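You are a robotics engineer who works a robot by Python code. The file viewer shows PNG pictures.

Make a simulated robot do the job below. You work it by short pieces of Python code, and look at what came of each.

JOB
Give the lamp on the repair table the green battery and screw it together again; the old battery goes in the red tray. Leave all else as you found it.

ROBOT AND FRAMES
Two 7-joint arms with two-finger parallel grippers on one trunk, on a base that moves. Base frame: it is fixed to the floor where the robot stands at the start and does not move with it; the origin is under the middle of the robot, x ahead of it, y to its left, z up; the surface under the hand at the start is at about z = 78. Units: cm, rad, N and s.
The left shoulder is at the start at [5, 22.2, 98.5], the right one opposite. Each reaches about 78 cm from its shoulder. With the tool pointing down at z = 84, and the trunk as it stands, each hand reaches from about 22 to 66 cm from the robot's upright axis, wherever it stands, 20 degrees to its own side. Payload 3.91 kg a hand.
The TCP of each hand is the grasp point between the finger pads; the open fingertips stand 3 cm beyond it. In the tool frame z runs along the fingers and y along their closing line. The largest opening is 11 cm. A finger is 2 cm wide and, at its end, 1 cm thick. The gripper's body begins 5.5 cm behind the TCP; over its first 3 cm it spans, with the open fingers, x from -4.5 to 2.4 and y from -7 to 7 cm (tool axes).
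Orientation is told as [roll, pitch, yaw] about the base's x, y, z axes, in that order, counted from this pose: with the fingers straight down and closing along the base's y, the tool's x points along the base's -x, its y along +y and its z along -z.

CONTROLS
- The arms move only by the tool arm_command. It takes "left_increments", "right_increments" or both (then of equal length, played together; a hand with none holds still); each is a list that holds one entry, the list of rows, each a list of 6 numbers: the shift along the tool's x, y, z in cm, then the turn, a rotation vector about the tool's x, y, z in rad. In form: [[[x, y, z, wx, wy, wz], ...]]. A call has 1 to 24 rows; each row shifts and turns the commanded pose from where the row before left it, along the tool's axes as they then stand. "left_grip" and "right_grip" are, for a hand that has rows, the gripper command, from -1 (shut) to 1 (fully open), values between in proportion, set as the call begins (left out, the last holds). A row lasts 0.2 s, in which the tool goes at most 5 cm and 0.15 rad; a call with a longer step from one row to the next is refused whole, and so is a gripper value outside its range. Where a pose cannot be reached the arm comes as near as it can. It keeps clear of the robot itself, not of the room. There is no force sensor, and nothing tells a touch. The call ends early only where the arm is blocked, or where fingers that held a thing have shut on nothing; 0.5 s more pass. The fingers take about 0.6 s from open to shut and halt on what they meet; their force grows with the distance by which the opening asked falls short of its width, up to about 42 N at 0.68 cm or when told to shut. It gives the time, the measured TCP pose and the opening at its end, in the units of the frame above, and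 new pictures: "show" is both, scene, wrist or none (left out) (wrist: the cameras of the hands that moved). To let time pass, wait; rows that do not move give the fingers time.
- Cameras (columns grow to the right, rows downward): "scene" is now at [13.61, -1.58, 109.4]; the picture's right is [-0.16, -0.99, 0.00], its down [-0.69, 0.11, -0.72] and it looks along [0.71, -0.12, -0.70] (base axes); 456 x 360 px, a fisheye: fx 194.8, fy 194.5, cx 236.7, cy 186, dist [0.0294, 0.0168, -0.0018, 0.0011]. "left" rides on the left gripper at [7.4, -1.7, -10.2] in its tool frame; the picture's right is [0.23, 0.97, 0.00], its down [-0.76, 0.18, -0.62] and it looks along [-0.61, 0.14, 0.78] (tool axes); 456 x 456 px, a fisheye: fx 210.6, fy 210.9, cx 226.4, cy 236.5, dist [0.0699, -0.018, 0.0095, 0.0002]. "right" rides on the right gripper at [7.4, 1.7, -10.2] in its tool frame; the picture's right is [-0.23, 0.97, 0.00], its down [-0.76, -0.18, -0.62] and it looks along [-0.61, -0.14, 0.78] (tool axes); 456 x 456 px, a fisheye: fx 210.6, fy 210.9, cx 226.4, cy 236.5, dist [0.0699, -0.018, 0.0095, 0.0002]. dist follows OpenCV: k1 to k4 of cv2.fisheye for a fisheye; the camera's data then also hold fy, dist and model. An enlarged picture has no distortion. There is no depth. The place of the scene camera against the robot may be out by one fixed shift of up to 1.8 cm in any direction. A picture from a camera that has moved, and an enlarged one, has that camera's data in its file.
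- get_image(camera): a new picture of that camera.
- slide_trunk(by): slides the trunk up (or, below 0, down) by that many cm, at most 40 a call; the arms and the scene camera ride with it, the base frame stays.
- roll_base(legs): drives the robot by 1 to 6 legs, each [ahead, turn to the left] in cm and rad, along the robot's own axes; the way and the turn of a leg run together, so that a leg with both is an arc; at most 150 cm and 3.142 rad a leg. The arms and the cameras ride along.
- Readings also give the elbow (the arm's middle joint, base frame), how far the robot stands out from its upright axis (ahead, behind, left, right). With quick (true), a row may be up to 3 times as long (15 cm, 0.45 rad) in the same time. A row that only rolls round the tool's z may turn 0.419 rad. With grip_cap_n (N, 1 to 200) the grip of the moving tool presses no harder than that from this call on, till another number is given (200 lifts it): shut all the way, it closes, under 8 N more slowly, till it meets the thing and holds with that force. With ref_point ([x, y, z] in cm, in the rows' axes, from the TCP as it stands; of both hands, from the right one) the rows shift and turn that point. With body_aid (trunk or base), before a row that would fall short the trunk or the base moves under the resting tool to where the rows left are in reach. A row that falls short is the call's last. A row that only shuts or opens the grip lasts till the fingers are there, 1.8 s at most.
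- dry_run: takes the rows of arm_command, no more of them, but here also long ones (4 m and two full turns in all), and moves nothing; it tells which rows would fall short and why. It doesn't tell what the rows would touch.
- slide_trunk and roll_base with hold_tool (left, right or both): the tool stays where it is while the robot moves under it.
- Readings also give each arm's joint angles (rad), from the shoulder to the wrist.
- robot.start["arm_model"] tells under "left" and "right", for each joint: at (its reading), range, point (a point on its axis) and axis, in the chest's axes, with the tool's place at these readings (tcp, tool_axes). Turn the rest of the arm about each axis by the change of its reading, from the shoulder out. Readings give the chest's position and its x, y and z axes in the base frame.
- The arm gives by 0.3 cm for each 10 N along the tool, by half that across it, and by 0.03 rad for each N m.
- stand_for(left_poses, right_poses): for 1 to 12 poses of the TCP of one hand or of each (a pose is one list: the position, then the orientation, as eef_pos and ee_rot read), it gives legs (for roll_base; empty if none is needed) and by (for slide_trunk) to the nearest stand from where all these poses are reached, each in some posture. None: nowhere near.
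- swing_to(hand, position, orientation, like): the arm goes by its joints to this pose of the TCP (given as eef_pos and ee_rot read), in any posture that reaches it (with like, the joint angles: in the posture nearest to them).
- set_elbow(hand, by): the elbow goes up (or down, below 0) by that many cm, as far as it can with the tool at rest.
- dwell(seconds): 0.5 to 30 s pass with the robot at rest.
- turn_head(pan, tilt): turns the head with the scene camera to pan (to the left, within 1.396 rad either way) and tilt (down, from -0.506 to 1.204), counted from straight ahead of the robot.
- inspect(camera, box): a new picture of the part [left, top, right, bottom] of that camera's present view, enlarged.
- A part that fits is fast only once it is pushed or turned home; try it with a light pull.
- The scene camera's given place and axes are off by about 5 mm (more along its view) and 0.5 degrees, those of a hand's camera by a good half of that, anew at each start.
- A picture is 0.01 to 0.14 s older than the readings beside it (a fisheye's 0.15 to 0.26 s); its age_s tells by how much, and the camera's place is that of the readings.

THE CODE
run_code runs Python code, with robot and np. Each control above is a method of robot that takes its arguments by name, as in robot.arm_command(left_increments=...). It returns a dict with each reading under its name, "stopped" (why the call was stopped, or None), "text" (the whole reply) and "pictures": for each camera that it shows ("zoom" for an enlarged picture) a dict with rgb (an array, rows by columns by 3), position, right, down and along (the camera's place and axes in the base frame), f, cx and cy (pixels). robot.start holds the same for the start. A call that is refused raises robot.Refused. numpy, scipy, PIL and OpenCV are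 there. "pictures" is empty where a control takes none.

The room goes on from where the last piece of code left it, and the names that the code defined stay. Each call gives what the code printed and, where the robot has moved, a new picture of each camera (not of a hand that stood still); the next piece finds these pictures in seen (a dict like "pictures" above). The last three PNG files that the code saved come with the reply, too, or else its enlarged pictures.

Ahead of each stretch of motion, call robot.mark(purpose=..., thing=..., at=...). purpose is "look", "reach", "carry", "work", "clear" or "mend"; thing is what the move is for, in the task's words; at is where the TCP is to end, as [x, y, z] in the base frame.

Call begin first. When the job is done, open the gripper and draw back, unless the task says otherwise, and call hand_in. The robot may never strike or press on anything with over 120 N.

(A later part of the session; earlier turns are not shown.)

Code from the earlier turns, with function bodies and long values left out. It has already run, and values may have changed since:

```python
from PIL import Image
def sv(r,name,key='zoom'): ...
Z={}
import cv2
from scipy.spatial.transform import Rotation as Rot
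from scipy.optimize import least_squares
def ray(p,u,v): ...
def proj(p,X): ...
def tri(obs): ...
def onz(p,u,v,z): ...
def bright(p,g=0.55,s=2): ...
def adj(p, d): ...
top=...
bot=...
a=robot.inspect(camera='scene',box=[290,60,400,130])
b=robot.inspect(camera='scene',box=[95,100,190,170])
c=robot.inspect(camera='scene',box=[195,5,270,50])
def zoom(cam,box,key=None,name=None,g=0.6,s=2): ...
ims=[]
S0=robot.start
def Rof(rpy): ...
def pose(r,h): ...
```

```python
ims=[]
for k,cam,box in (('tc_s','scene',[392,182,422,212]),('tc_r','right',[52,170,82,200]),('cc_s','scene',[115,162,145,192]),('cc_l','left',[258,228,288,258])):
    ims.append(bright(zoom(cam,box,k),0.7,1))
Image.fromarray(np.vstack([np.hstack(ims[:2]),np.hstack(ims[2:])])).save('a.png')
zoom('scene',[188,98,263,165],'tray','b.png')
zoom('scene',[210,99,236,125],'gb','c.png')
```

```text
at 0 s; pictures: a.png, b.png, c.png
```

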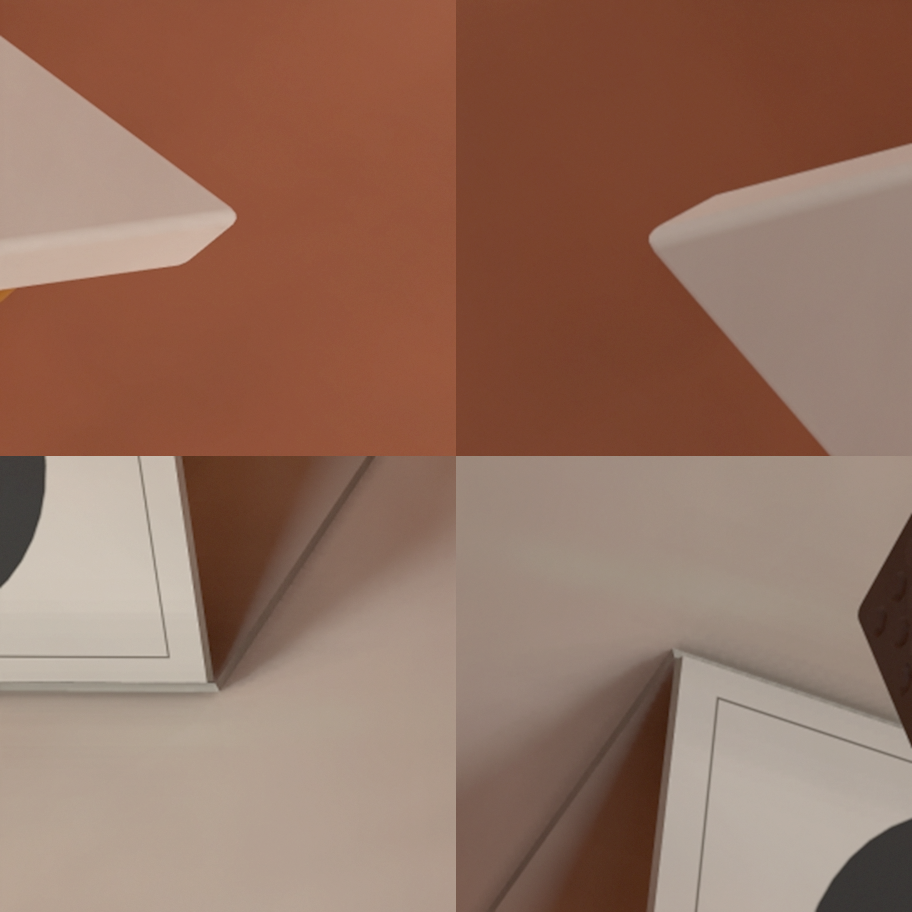

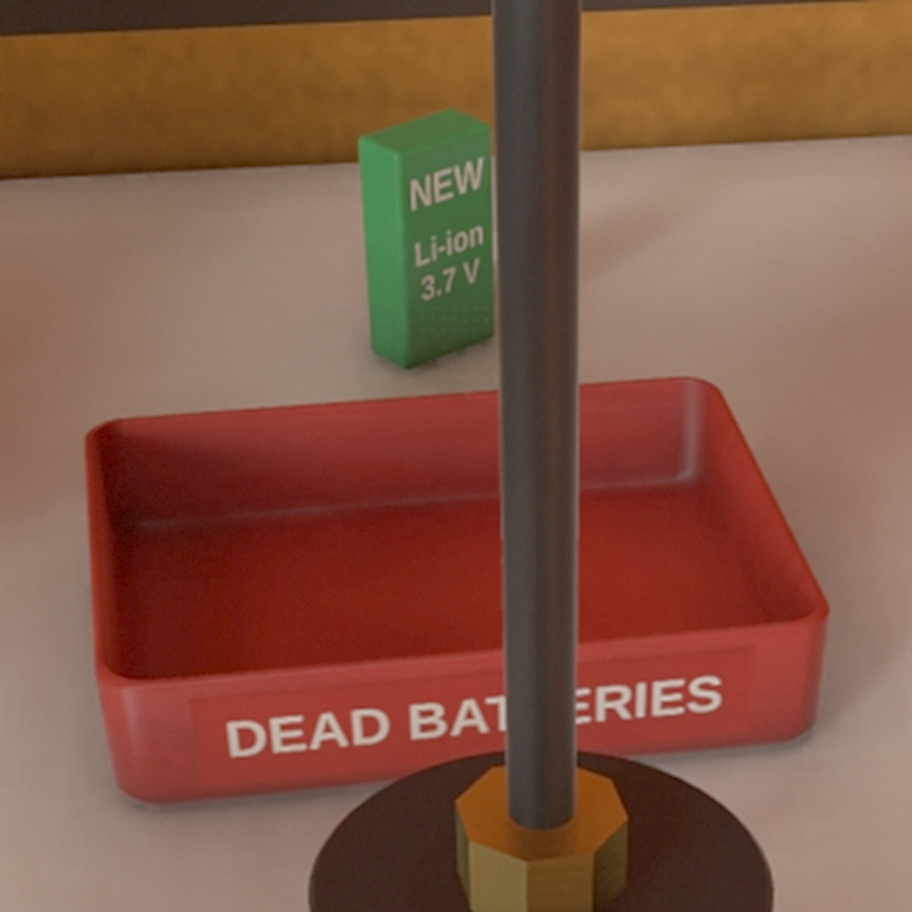

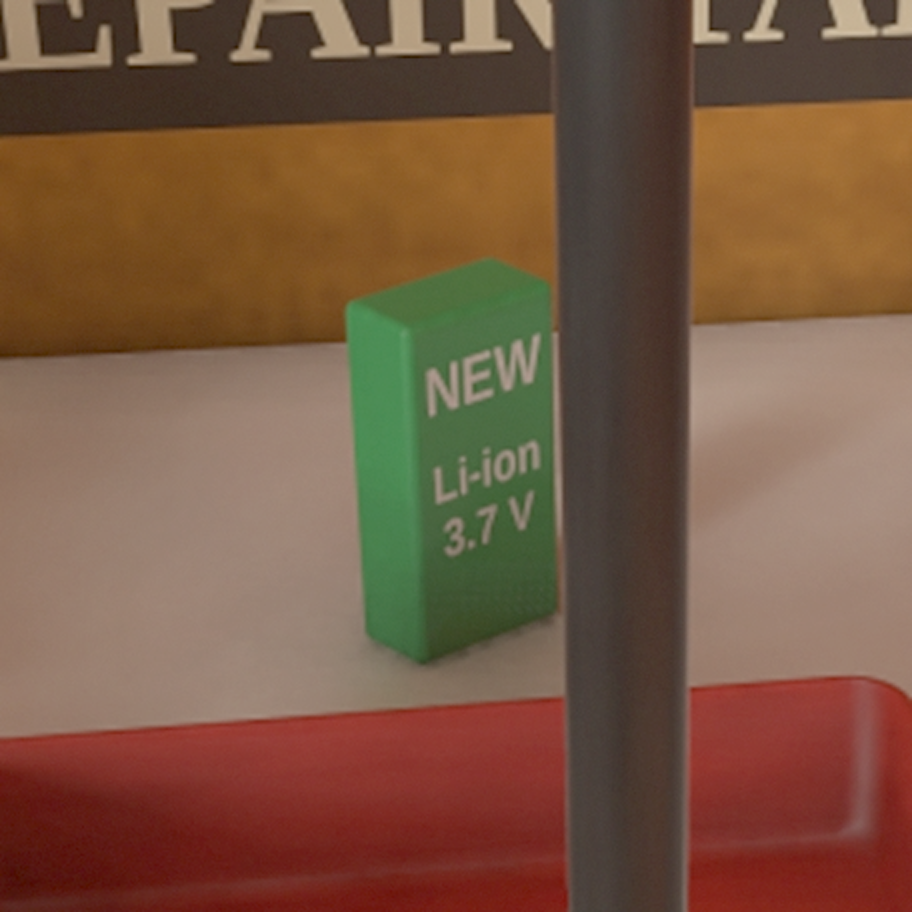

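```python
CAM={'a':'scene','b':'left','c':'right','rf':'scene','lf':'scene','head':'scene','L1':'left','L2':'left','R1':'right','R2':'right','Lb':'left','Rb':'right','tc_s':'scene','tc_r':'right','cc_s':'scene','cc_l':'left','tray':'scene','gb':'scene'}
h2=lambda u,v:((u-.5)/2,(v-.5)/2)
PL=pose(S0,'left');PR=pose(S0,'right')
nutT={'a':[(345,137,0),(364,188,1),(440,215,2),(528,204,3),(574,160,4),(553,108,5)],'b':[(337,543,3),(415,554,2),(483,614,1),(503,681,0),(468,717,-1),(392,708,-2),(300,588,4)],'c':[(501,578,3),(585,558,2),(641,591,1),(637,657,0),(445,642,4)]}
nutB={'a':[(364,279,1),(441,309,2),(527,297,3),(573,250,4)],'b':[(397,516,3),(468,526,2),(532,582,1),(551,645,0)],'c':[(463,541,3),(541,519,2),(411,607,4)]}
names=['fw','fy','fz','sx','sz','sy1','sy2','cx','cy','r','zt','zb','nr','na','nz','tx','ty','tz','kx','ky','kz']
x0=np.r_[np.zeros(18),[1,5.5,3,1.5,-6.3,2.7,5,42.2,-6.6,3.9,86,78,1.44,1.27,87.4,35,-50,78,52,18,79]]
def res0(x,verbose=False):
    D={'scene':x[:6],'left':x[6:12],'right':x[12:18]}; q=dict(zip(names,x[18:])); out=[]
    C={k:adj(Z[k],D[c]) for k,c in CAM.items()}
    def ob(k,X,uv,s):
        o,d=ray(C[k],*uv); e=(X-o)-d*((X-o)@d); out.extend(e/s)
        if verbose: print(k,uv,np.round(np.linalg.norm(e),3))
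    T=lambda P,v:P[0]+P[1]@np.array(v)
    F=lambda P,a,b:T(P,[a*q['fw'],b*q['fy'],q['fz']])
    for k,P,b,n,f in (('L1',PL,-1,(356,153),(355,342)),('L2',PL,1,(207,105),(115,270)),('R1',PR,-1,(281,127),(372,293)),('R2',PR,1,(110,165),(110,359))):
        ob(k,F(P,1,b),n,.03); ob(k,F(P,-1,b),f,.03)
    for k,P,a,b,uv in (('rf',PR,-1,-1,(481,644)),('rf',PR,1,-1,(536,670)),('rf',PR,1,1,(121,694)),('lf',PL,1,1,(210,680)),('lf',PL,-1,1,(245,628)),('lf',PL,1,-1,(788,633))):
        ob(k,F(P,a,b),h2(*uv),.1)
    Sx=lambda P,i:T(P,[q['sx'],{-2:-q['sy2'],-1:-q['sy1'],1:q['sy1'],2:q['sy2']}[i],q['sz']])
    for k,P,l,s in (('Lb',PL,{-2:(130,391),-1:(317,417),1:(704,469),2:(841,488)},.03),('Rb',PR,{-2:(103,494),-1:(229,475),1:(586,422),2:(758,397)},.03),('rf',PR,{2:(400,136),1:(516,138),-1:(783,145),-2:(886,147)},.1),('lf',PL,{-2:(576,161),-1:(432,166),1:(64,179)},.1)):
        for i,uv in l.items(): ob(k,Sx(P,i),h2(*uv),s)
    for dct,z in ((nutT,q['nz']),(nutB,q['zt'])):
        for k,l in dct.items():
            for u,v,i in l:
                a=q['na']+i*np.pi/4; ob(k,np.array([q['cx']+q['nr']*np.cos(a),q['cy']+q['nr']*np.sin(a),z]),h2(u,v),.15)
    for dct,z in ((top,q['zt']-.05),(bot,q['zb'])):
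        for k,l in dct.items():
            for u,v in l:
                P=onz(C[k],*h2(u,v),z); out.append((np.hypot(P[0]-q['cx'],P[1]-q['cy'])-q['r'])/.15)
    X=np.array([q['tx'],q['ty'],q['tz']]); ob('tc_s',X,(240,214),.2); ob('tc_r',X,(189,236),.2); out.append((q['tz']-q['zb'])/.2)
    X=np.array([q['kx'],q['ky'],q['kz']]); ob('cc_s',X,(168,201),.1); ob('cc_l',X,(262,242),.1)
    out.extend(x[:3]/1.0); out.extend(x[3:6]/.006)
    for o in (6,12): out.extend(x[o:o+3]/.25); out.extend(x[o+3:o+6]/.004)
    out+= [(q['fz']-3)/.1,(q['fy']-5.5)/.1,(q['fw']-1)/.05]
    return np.array(out)
sol=least_squares(res0,x0); x=sol.x
D={'scene':x[:6],'left':x[6:12],'right':x[12:18]}; print(D); print(dict(zip(names,np.round(x[18:],3))), sol.cost)
cov=np.linalg.inv(sol.jac.T@sol.jac); print(dict(zip(names,np.round(np.sqrt(np.diag(cov))[18:],3))))
Q=dict(zip(names,x[18:]))
C=lambda k:adj(Z[k],D[CAM[k]])
def onaxis(p,u,v,c):
    o,d=ray(p,u,v); t=((np.array(c)-o[:2])@d[:2])/(d[:2]@d[:2]); return o+t*d
c0=[Q['cx'],Q['cy']]
for uv in [(86,262),(826,272),(114,539),(802,548),(347,707),(574,709),(345,550),(578,550),(418,720),(502,720)]:
    X=onaxis(C('head'),*h2(*uv),c0); print(uv,X,np.linalg.norm(X[:2]-c0))
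zt=Q['zb']
print('batt',[onz(C('gb'),*h2(*uv),zt) for uv in [(366,635),(424,664),(558,612)]])
for z in (84,84.5,85): print(z,[onz(C('gb'),*h2(*uv),z) for uv in [(345,303),(409,329),(553,282),(490,257)]])
print('tray',[onz(C('tray'),*h2(*uv),zt) for uv in [(120,805),(815,735)]],[onz(C('tray'),*h2(*uv),zt+3.5) for uv in [(98,685),(832,615),(83,425),(712,375)]])
sp=adj(S0['pictures']['scene'],D['scene'])
print('table',[onz(sp,*uv,zt) for uv in [(409,197),(14,240),(230,230),(318,106),(128,177),(32,179),(151,139),(180,108)]])
```

```text
{'scene': array([ 0.913,  0.598,  0.702,  0.001,  0.008, -0.01 ]), 'left': array([-0.077, -0.391, -0.043,  0.003,  0.002, -0.   ]), 'right': array([-0.08 ,  0.228, -0.243, -0.002,  0.002, -0.   ])}
{'fw': np.float64(0.983), 'fy': np.float64(5.596), 'fz': np.float64(3.01), 'sx': np.float64(2.314), 'sz': np.float64(-6.433), 'sy1': np.float64(2.529), 'sy2': np.float64(4.61), 'cx': np.float64(41.935), 'cy': np.float64(-6.565), 'r': np.float64(3.799), 'zt': np.float64(86.006), 'zb': np.float64(78.003), 'nr': np.float64(1.402), 'na': np.float64(1.261), 'nz': np.float64(87.417), 'tx': np.float64(33.254), 'ty': np.float64(-55.193), 'tz': np.float64(77.995), 'kx': np.float64(52.206), 'ky': np.float64(20.165), 'kz': np.float64(78.951)} 10.999567207345798
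{'fw': np.float64(0.012), 'fy': np.float64(0.027), 'fz': np.float64(0.088), 'sx': np.float64(0.049), 'sz': np.float64(0.096), 'sy1': np.float64(0.027), 'sy2': np.float64(0.043), 'cx': np.float64(0.074), 'cy': np.float64(0.036), 'r': np.float64(0.028), 'zt': np.float64(0.125), 'zb': np.float64(0.179), 'nr': np.float64(0.033), 'na': np.float64(0.025), 'nz': np.float64(0.128), 'tx': np.float64(0.191), 'ty': np.float64(0.394), 'tz': np.float64(0.258), 'kx': np.float64(0.439), 'ky': np.float64(0.288), 'kz': np.float64(0.461)}
(86, 262) [ 41.943  -2.549 110.967] 4.015895649324079
(826, 272) [ 40.834 -10.377 111.012] 3.9674017013564002
(114, 539) [ 41.942  -2.541 108.886] 4.023912221129905
(802, 548) [ 40.827 -10.392 108.915] 3.9843999077134193
(347, 707) [ 42.066  -5.157 107.469] 1.414106534774076
(574, 709) [ 41.673  -7.923 107.484] 1.382704094668527
(345, 550) [ 42.064  -5.206 108.837] 1.3653905813753242
(578, 550) [ 41.675  -7.916 108.872] 1.3758334568010604
(418, 720) [ 42.002  -6.025 107.358] 0.5441881558200747
(502, 720) [ 41.856  -7.054 107.37 ] 0.4955938350514613
batt [array([79.048, -6.575, 78.003]), array([77.618, -7.592, 78.003]), array([ 79.564, -10.51 ,  78.003])]
84 [array([80.305, -6.639, 84.   ]), array([78.862, -7.717, 84.   ]), array([ 80.867, -10.699,  84.   ]), array([82.325, -9.646, 84.   ])]
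84.5 [array([78.942, -6.554, 84.5  ]), array([77.528, -7.61 , 84.5  ]), array([ 79.492, -10.531,  84.5  ]), array([80.92, -9.5 , 84.5 ])]
85 [array([77.579, -6.469, 85.   ]), array([76.194, -7.503, 85.   ]), array([ 78.117, -10.364,  85.   ]), array([79.515, -9.354, 85.   ])]
tray [array([56.26 ,  1.335, 78.003]), array([ 56.714, -15.384,  78.003])] [array([55.909,  1.338, 81.503]), array([ 56.444, -15.427,  81.503]), array([68.247,  1.711, 81.503]), array([ 68.835, -15.108,  81.503])]
table [array([ 32.958, -54.762,  78.003]), array([33.509, 50.679, 78.003]), array([33.129, -4.834, 78.003]), array([ 93.454, -55.763,  78.003]), array([51.951, 19.356, 78.003]), array([58.42 , 61.502, 78.003]), array([70.588, 16.355, 78.003]), array([96.112,  8.529, 78.003])]
at 0 s; pictures: none, as the robot has not moved
```

```python
zoom('scene',[31,153,49,176],'k5','a.png',0.8)
zoom('scene',[98,108,114,126],'k4','b.png',0.8)
zoom('scene',[69,100,87,130],'k3','c.png',0.8)
```

```text
at 0 s; pictures: a.png, b.png, c.png
```

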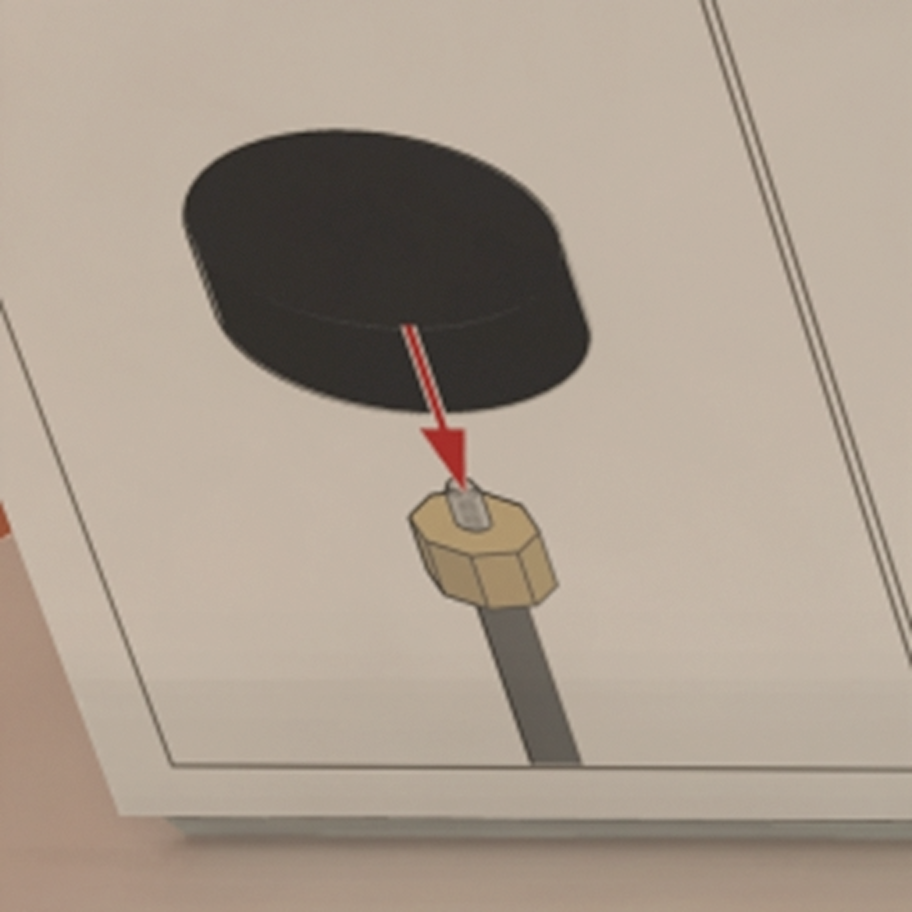

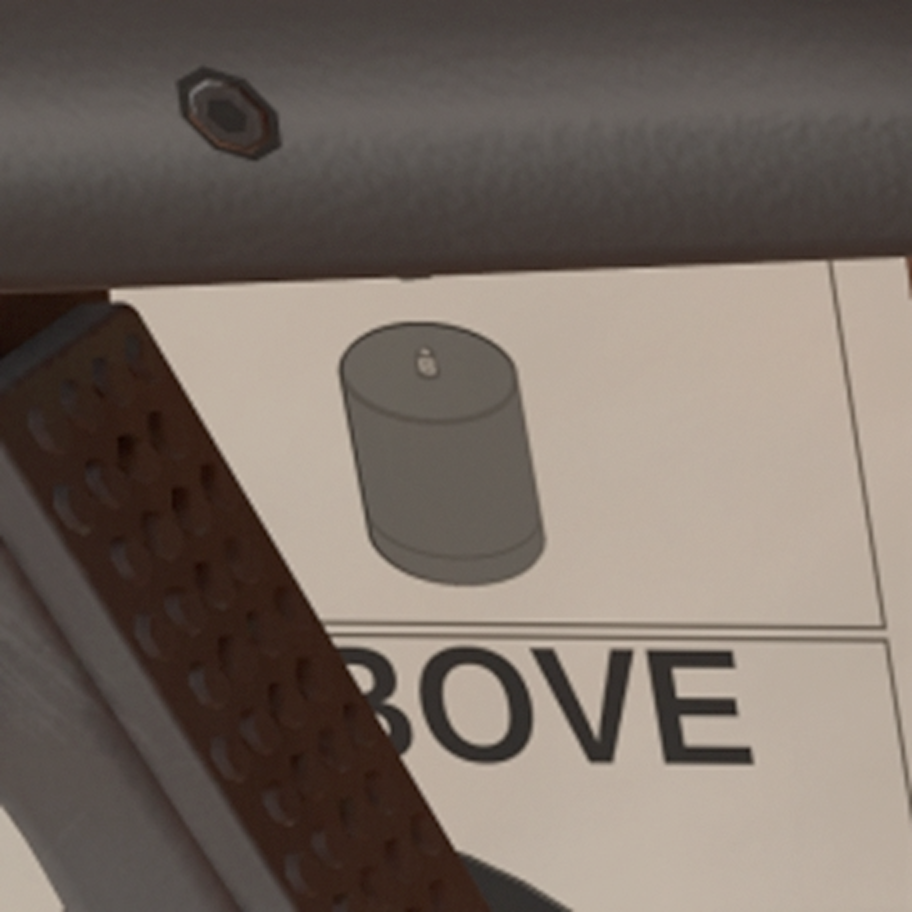

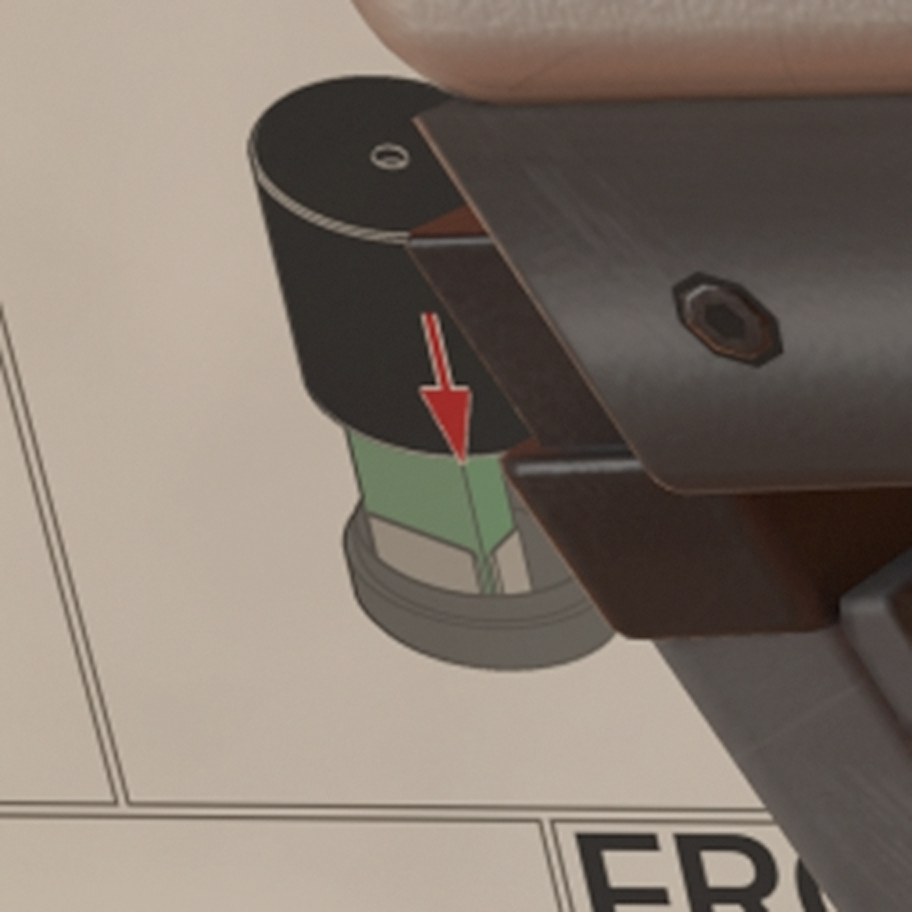

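```python
from scipy.spatial.transform import Slerp
AM=S0['arm_model']
def fk(h,q,chest=np.array([0,0,98.53])):
    m=AM[h]; T=np.eye(4); pts=[]
    for i in range(7):
        a=np.array(m['axis'][i]);a/=np.linalg.norm(a);p=np.array(m['point'][i])
        pts.append(T[:3,:3]@p+T[:3,3]+chest)
        R=Rot.from_rotvec(a*(q[i]-m['at'][i])).as_matrix();A=np.eye(4);A[:3,:3]=R;A[:3,3]=p-R@p;T=T@A
    return T[:3,:3]@np.array(m['tcp'])+T[:3,3]+chest,T[:3,:3]@np.array(m['tool_axes']).T,np.array(pts)
def ori(a,ph,up=True):
    a,ph=np.radians([a,ph]); z=np.array([np.cos(ph)*np.cos(a),np.cos(ph)*np.sin(a),-np.sin(ph)])
    x=np.array([np.sin(ph)*np.cos(a),np.sin(ph)*np.sin(a),np.cos(ph)])*(1 if up else -1)
    return np.stack([x,np.cross(z,x),z],1)
def row(A,B):
    return list(map(float,np.r_[A[1].T@(B[0]-A[0]),Rot.from_matrix(A[1].T@B[1]).as_rotvec()]))
def ik(h,P,q0,chest=np.array([0,0,98.53])):
    lo,hi=np.array(AM[h]['range']).T
    def f(q):
        p,R,_=fk(h,q,chest); return np.r_[p-P[0],20*Rot.from_matrix(R.T@P[1]).as_rotvec(),0.3*(q-q0)]
    s=least_squares(f,np.clip(q0,lo+1e-3,hi-1e-3),bounds=(lo,hi)); return s.x,np.linalg.norm(s.fun[:6])
AX=np.array([41.94,-6.57,0.])
up=lambda z:np.array([0,0,float(z)])
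def dry(h,P0,Ps):
    rows=[];A=P0
    for B in Ps: rows.append(row(A,B));A=B
    return robot.dry_run(**{h+'_increments':[rows]})
for dx in (0,8):
  for cu in (True,False):
    c=AX-[dx,0,0]+up(100)
    R=ori(70,0,cu)
    for seq in ([70,50,30,15,0,-15,-30,-45],[70,90,105,120,135,150,165,180]):
        r=dry('right',PR,[(c-8*R[:,2],R)]+[(c,ori(a,0,cu)) for a in seq])
        print(dx,cu,seq,r['text'],'\n')
print(r.keys())
```

```text
0 True [70, 50, 30, 15, 0, -15, -30, -45] right hand would fall short: row 4, 5, 6, 7 (row 4: joint 4 at its end (1 is at the shoulder); short by 0.1 cm and 0.087 rad; another posture of the arm reaches the last pose; with body_aid the robot looks for a place from which the rows are in reach) 

0 True [70, 90, 105, 120, 135, 150, 165, 180] right hand would fall short: row 8, 9 (row 8: joint 6 at its end (1 is at the shoulder); short by 0.1 cm and 0.279 rad; no clear posture reaches the last pose from here; it does with the base 20.0 cm ahead and 0.0 to the left; it does with the tool turned by [0.0, 0.0, -0.524] rad about the base axes; with body_aid the robot looks for a place from which the rows are in reach) 

0 False [70, 50, 30, 15, 0, -15, -30, -45] right hand would fall short: row 1, 2, 3, 4, 5, 6, 7, 8, 9 (row 1: joint 7 at its end (1 is at the shoulder); short by 2.4 cm and 0.524 rad; another posture of the arm reaches the last pose; with body_aid the robot looks for a place from which the rows are in reach) 

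0 False [70, 90, 105, 120, 135, 150, 165, 180] right hand would fall short: row 1, 2, 3, 4, 5, 6, 7, 8, 9 (row 1: joint 7 at its end (1 is at the shoulder); short by 2.4 cm and 0.524 rad; no clear posture reaches the last pose from here; it does with the base 20.0 cm ahead and 0.0 to the left; it does with the tool turned by [0.0, 0.0, -0.524] rad about the base axes; with body_aid the robot looks for a place from which the rows are in reach) 

8 True [70, 50, 30, 15, 0, -15, -30, -45] right hand would fall short: row 3, 4, 5, 6, 7, 8, 9 (row 3: joint 4 at its end (1 is at the shoulder); short by 0.0 cm and 0.314 rad; another posture of the arm reaches the last pose; with body_aid the robot looks for a place from which the rows are in reach) 

8 True [70, 90, 105, 120, 135, 150, 165, 180] right hand would fall short: row 9 (row 9: joint 6 at its end (1 is at the shoulder); short by 0.0 cm and 0.244 rad; no clear posture reaches the last pose from here; it does with the base 10.0 cm ahead and 0.0 to the left; it does with the tool turned by [0.0, 0.0, -0.262] rad about the base axes; with body_aid the robot looks for a place from which the rows are in reach) 

8 False [70, 50, 30, 15, 0, -15, -30, -45] right hand would fall short: row 1, 2, 3, 4, 5, 6, 7, 8, 9 (row 1: joint 4, 7 at its end (1 is at the shoulder); short by 2.4 cm and 0.541 rad; another posture of the arm reaches the last pose; with body_aid the robot looks for a place from which the rows are in reach) 

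8 False [70, 90, 105, 120, 135, 150, 165, 180] right hand would fall short: row 1, 2, 3, 4, 5, 6, 7, 8, 9 (row 1: joint 4, 7 at its end (1 is at the shoulder); short by 2.4 cm and 0.541 rad; no clear posture reaches the last pose from here; it does with the base 10.0 cm ahead and 0.0 to the left; it does with the tool turned by [0.0, 0.0, -0.262] rad about the base axes; with body_aid the robot looks for a place from which the rows are in reach) 

dict_keys(['stopped', 'text', 'right hand would fall short', 'pictures'])
at 0 s; pictures: scene
```

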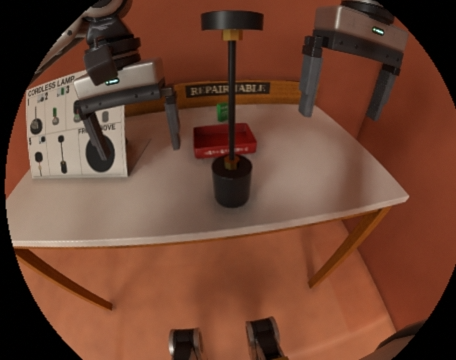

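```python
print('wall',[onz(sp,*uv,0) for uv in [(372,330),(340,272),(311,287),(111,307),(186,330),(262,320)]])
for dx,dz in ((0,8),(7,6),(7,10),(9,10),(7,14)):
    off=np.array([dx,0,dz])
    print('=====',dx,dz)
    for zg in (87.2,99):
        c=AX-off+up(zg); R=ori(80,0)
        for seq in ([80,60,50,40,30,20,10,0],[80,100,120,140,150,155,160,170]):
            r=dry('right',PR,[(c-8*R[:,2],R)]+[(c,ori(a,0)) for a in seq])
            print(zg,seq,r['text'][:150])
    for ph in (35,45,55):
        R=ori(33.7,ph); c=np.array([79.25,-8.55,83.3])-1.8*R[:,2]-off
        print('batt',ph,dry('right',PR,[(np.array([45,-20,92.]),ori(80,45)),(c+up(6),R),(c,R)])['text'][:150])
    for a in (-90,-75):
        R=ori(a,28); c=AX+up(80.6)-1.9*ori(a,0)[:,2]-off
        print('left',a,dry('left',PL,[(c-8*R[:,2],R),(c,R)])['text'][:150])
```

```text
wall [array([ -1.042, -77.621,   0.   ]), array([ 39.189, -72.372,  -0.   ]), array([ 35.574, -50.408,  -0.   ]), array([36.838, 64.542,  0.   ]), array([24.08 , 20.384,  0.   ]), array([ 24.117, -18.756,   0.   ])]
===== 0 8
87.2 [80, 60, 50, 40, 30, 20, 10, 0] right hand would fall short: row 8 (row 8: the arm would meet the robot's body; short by 0.1 cm and 0.07 rad; another posture of the arm reaches the l
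87.2 [80, 100, 120, 140, 150, 155, 160, 170] right hand would fall short: row 6, 7, 8, 9 (row 6: joint 6 at its end (1 is at the shoulder); short by 0.1 cm and 0.07 rad; no clear posture reaches 
99 [80, 60, 50, 40, 30, 20, 10, 0] every row is in reach
99 [80, 100, 120, 140, 150, 155, 160, 170] right hand would fall short: row 7, 8, 9 (row 7: joint 6 at its end (1 is at the shoulder); short by 0.1 cm and 0.105 rad; no clear posture reaches th
batt 35 right hand would fall short: row 2, 3 (row 2: the arm is stretched; short by 2.4 cm and 0.052 rad; no clear posture reaches the last pose from here; i
batt 45 right hand would fall short: row 2, 3 (row 2: the arm is stretched; short by 4.6 cm and 0.105 rad; no clear posture reaches the last pose from here; i
batt 55 right hand would fall short: row 2, 3 (row 2: the arm is stretched; short by 7.1 cm and 0.157 rad; no clear posture reaches the last pose from here; i
left -90 every row is in reach
left -75 every row is in reach
===== 7 6
87.2 [80, 60, 50, 40, 30, 20, 10, 0] right hand would fall short: row 7 (row 7: the arm would meet the robot's body; short by 0.0 cm and 0.052 rad; another posture of the arm reaches the 
87.2 [80, 100, 120, 140, 150, 155, 160, 170] right hand would fall short: row 9 (row 9: joint 6 at its end (1 is at the shoulder); short by 0.0 cm and 0.087 rad; no clear posture reaches the last
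99 [80, 60, 50, 40, 30, 20, 10, 0] right hand would fall short: row 4, 5, 6, 7, 8, 9 (row 4: joint 4 at its end (1 is at the shoulder); short by 0.2 cm and 0.209 rad; the last pose is i
99 [80, 100, 120, 140, 150, 155, 160, 170] right hand would fall short: row 9 (row 9: joint 6 at its end (1 is at the shoulder); short by 0.0 cm and 0.087 rad; no clear posture reaches the last
batt 35 every row is in reach
batt 45 every row is in reach
batt 55 every row is in reach
left -90 every row is in reach
left -75 every row is in reach
===== 7 10
87.2 [80, 60, 50, 40, 30, 20, 10, 0] every row is in reach
87.2 [80, 100, 120, 140, 150, 155, 160, 170] right hand would fall short: row 9 (row 9: joint 6 at its end (1 is at the shoulder); short by 0.1 cm and 0.122 rad; no clear posture reaches the last
99 [80, 60, 50, 40, 30, 20, 10, 0] right hand would fall short: row 4, 5, 6, 7, 8, 9 (row 4: joint 4 at its end (1 is at the shoulder); short by 0.2 cm and 0.122 rad; the last pose is i
99 [80, 100, 120, 140, 150, 155, 160, 170] right hand would fall short: row 9 (row 9: joint 6 at its end (1 is at the shoulder); short by 0.1 cm and 0.087 rad; no clear posture reaches the last
batt 35 every row is in reach
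batt 45 every row is in reach
batt 55 every row is in reach
left -90 every row is in reach
left -75 every row is in reach
===== 9 10
87.2 [80, 60, 50, 40, 30, 20, 10, 0] right hand would fall short: row 7 (row 7: the arm would meet the robot's body; short by 0.1 cm and 0.157 rad; another posture of the arm reaches the 
87.2 [80, 100, 120, 140, 150, 155, 160, 170] every row is in reach
99 [80, 60, 50, 40, 30, 20, 10, 0] right hand would fall short: row 3, 4, 5, 6, 7, 8, 9 (row 3: joint 4 at its end (1 is at the shoulder); short by 0.1 cm and 0.07 rad; the last pose is
99 [80, 100, 120, 140, 150, 155, 160, 170] every row is in reach
batt 35 every row is in reach
batt 45 every row is in reach
batt 55 every row is in reach
left -90 every row is in reach
left -75 every row is in reach
===== 7 14
87.2 [80, 60, 50, 40, 30, 20, 10, 0] every row is in reach
87.2 [80, 100, 120, 140, 150, 155, 160, 170] right hand would fall short: row 9 (row 9: joint 6 at its end (1 is at the shoulder); short by 0.0 cm and 0.157 rad; no clear posture reaches the last
99 [80, 60, 50, 40, 30, 20, 10, 0] right hand would fall short: row 5, 6, 7, 8, 9 (row 5: joint 4 at its end (1 is at the shoulder); short by 0.2 cm and 0.122 rad; another posture of th
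99 [80, 100, 120, 140, 150, 155, 160, 170] right hand would fall short: row 9 (row 9: joint 6 at its end (1 is at the shoulder); short by 0.1 cm and 0.087 rad; no clear posture reaches the last
batt 35 every row is in reach
batt 45 every row is in reach
batt 55 right hand would fall short: row 3 (row 3: the arm is stretched; short by 1.0 cm and 0.0 rad; the last pose is in reach with the trunk moved by -5.0 c
left -90 every row is in reach
left -75 every row is in reach
at 0 s; pictures: scene
```

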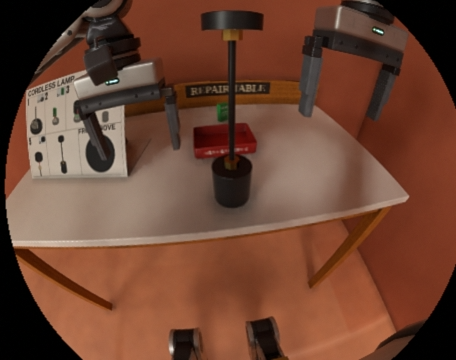

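```python
robot.mark(purpose='reach',thing='lamp',at=[46.4,8.4,105.8])
r=robot.slide_trunk(by=10); print(r['text'])
r=robot.roll_base(legs=[[7,0]]); print(r['text'])
last=r
```

```text
clock: 1.8
left_eef_pos: [39.48, 8.25, 105.57]
left_ee_rot: [0.0, 0.0, 0.0]
left_opening: 11.0
left_joint angles: [1.782, 0.478, -1.288, 1.752, 1.838, -1.902, 1.347]
left_elbow: [31.66, 34.14, 114.97]
right_eef_pos: [34.51, -20.79, 112.07]
right_ee_rot: [-0.001, 0.002, 0.0]
right_opening: 11.0
right_joint angles: [2.033, 0.88, -1.33, 1.902, -1.054, 2.009, -1.963]
right_elbow: [23.0, -43.91, 118.07]
trunk travel left (down, up): [-32.7, 15.5]
robot x, y, heading: [0.36, -0.31, -0.0]
stands out: [44.0, 29.3, 40.6, 50.6]
chest position: [0.01, -0.03, 108.43]
chest axes: [[1.0, 0.0, -0.0001], [0.0, 1.0, 0.0], [0.0001, 0.0, 1.0]]
head pan, tilt: [-0.162, 0.771]
clock: 3.1
left_eef_pos: [46.69, 8.14, 105.78]
left_ee_rot: [0.0, 0.0, 0.0]
left_opening: 11.0
left_joint angles: [1.784, 0.476, -1.288, 1.751, 1.84, -1.904, 1.346]
left_elbow: [38.83, 34.08, 114.64]
right_eef_pos: [41.79, -20.74, 112.15]
right_ee_rot: [-0.001, 0.001, 0.0]
right_opening: 11.0
right_joint angles: [2.035, 0.878, -1.33, 1.901, -1.052, 2.011, -1.963]
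right_elbow: [30.19, -44.05, 117.94]
trunk travel left (down, up): [-32.7, 15.6]
robot x, y, heading: [7.54, 0.11, 0.002]
stands out: [44.0, 29.3, 40.6, 50.5]
chest position: [7.01, -0.0, 108.34]
chest axes: [[1.0, 0.0, -0.0003], [0.0, 1.0, 0.0], [0.0003, 0.0, 1.0]]
head pan, tilt: [-0.162, 0.771]
at 3 s; pictures: scene, right, left
```

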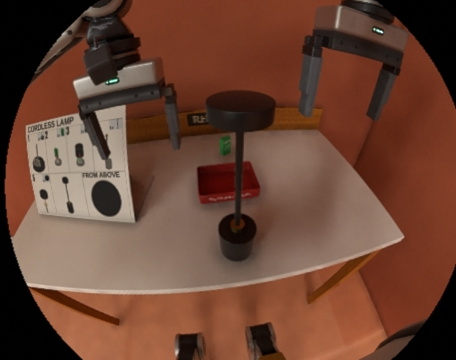

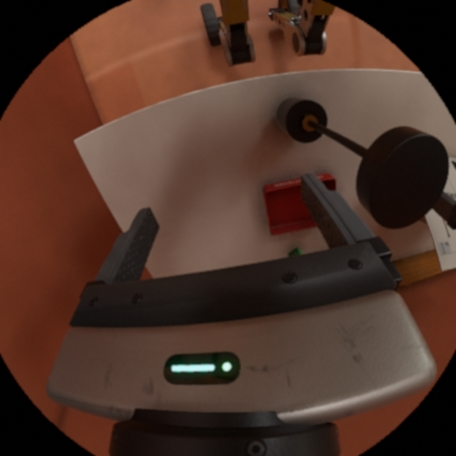

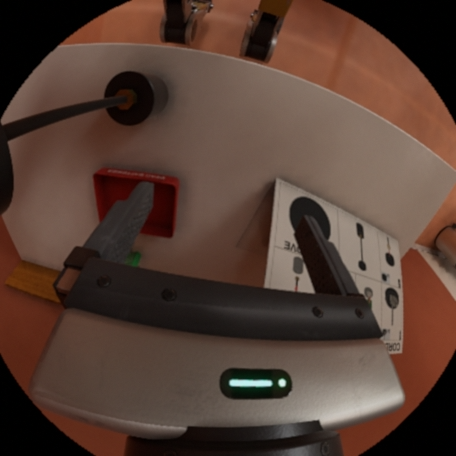

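```python
def circ(c,r,z,n=72,a0=0):
    t=a0+np.linspace(0,2*np.pi,n+1); return np.stack([c[0]+r*np.cos(t),c[1]+r*np.sin(t),np.full(n+1,z)],1)
def look(cam,X,rad,key=None):
    p=adj(robot.get_image(camera=cam)['pictures'][cam],D[cam])
    X=np.array(X,float); d=X-p['position']; d/=np.linalg.norm(d)
    e1=np.cross(d,p['down']);e1/=np.linalg.norm(e1);e2=np.cross(d,e1)
    uv=proj(p,[X+rad*e for e in (e1,-e1,e2,-e2)])
    H,W=p['rgb'].shape[:2]
    box=[max(0,np.floor(uv[:,0].min())),max(0,np.floor(uv[:,1].min())),min(W,np.ceil(uv[:,0].max())),min(H,np.ceil(uv[:,1].max()))]
    z=zoom(cam,box,key)
    if key: CAM[key]=cam
    return adj(z,D[cam])
def draw(p,curves=(),name=None,g=0.6,s=2,dots=True):
    im=bright(p,g,s).copy()
    for c in curves:
        uv=proj(p,c)*s+(s-1)/2
        if dots and len(uv)>12:
            for u,v in uv:
                if abs(u)<5e3 and abs(v)<5e3: cv2.circle(im,(int(round(u)),int(round(v))),1,(0,255,255),-1)
        elif len(uv)==1: cv2.drawMarker(im,tuple(int(round(t)) for t in uv[0]),(0,255,255),cv2.MARKER_CROSS,14,1)
        else: cv2.polylines(im,[np.round(uv*16).astype(np.int32)],False,(0,255,255),1,cv2.LINE_AA,4)
    if name: Image.fromarray(im).save(name)
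    return im
def lampm(c,na=1.253): return [circ(c,3.8,78),circ(c,3.8,86),circ(c,1.4,87.42,8,na)]
for cam,n in zip(('scene','left','right'),'abc'):
    draw(look(cam,AX+up(83),6,n+'1'),lampm(AX),n+'.png')
```

```text
at 3 s; pictures: a.png, b.png, c.png
```

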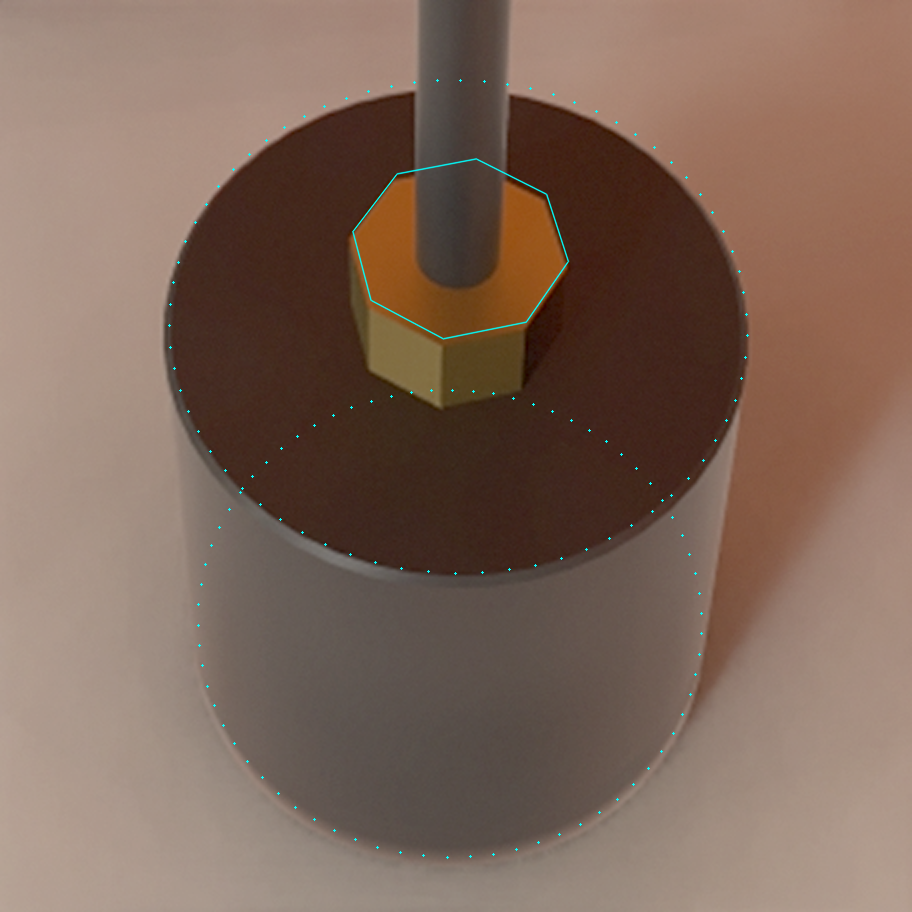

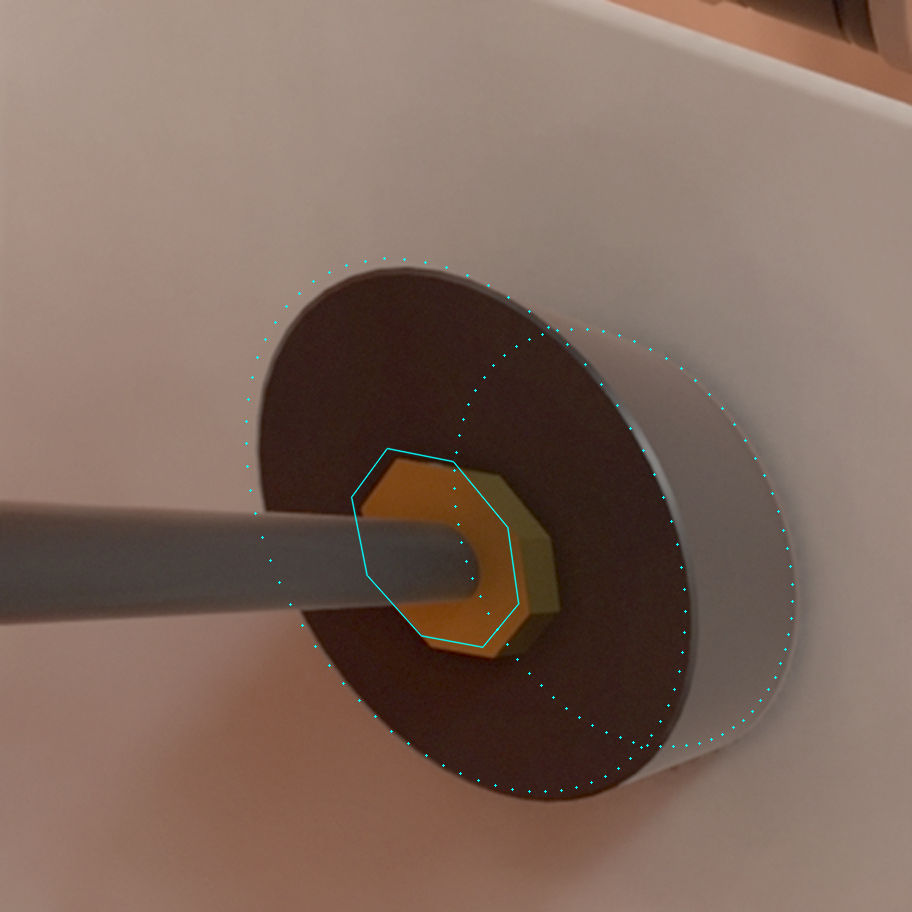

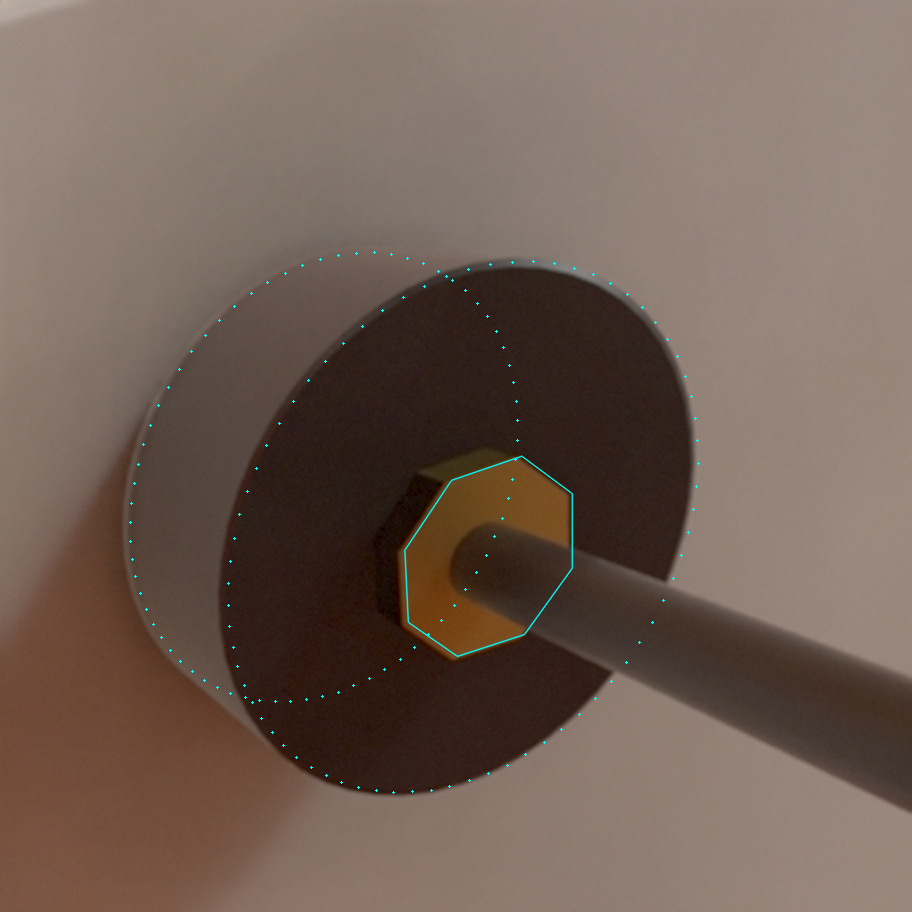

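```python
zoom('scene',[68,128,126,175],'k34','a.png',0.8)
draw(look('right',AX+up(110),5,'h1'),[circ(AX,4,111.1),circ(AX,4,108.9)],'b.png')
draw(look('scene',[79.25,-8.55,81.2],5,'gb1'),[np.array([[78.94,-6.55,84.5],[77.53,-7.61,84.5],[79.49,-10.53,84.5],[80.92,-9.5,84.5],[78.94,-6.55,84.5]])],'c.png')
```

```text
at 3 s; pictures: a.png, b.png, c.png
```

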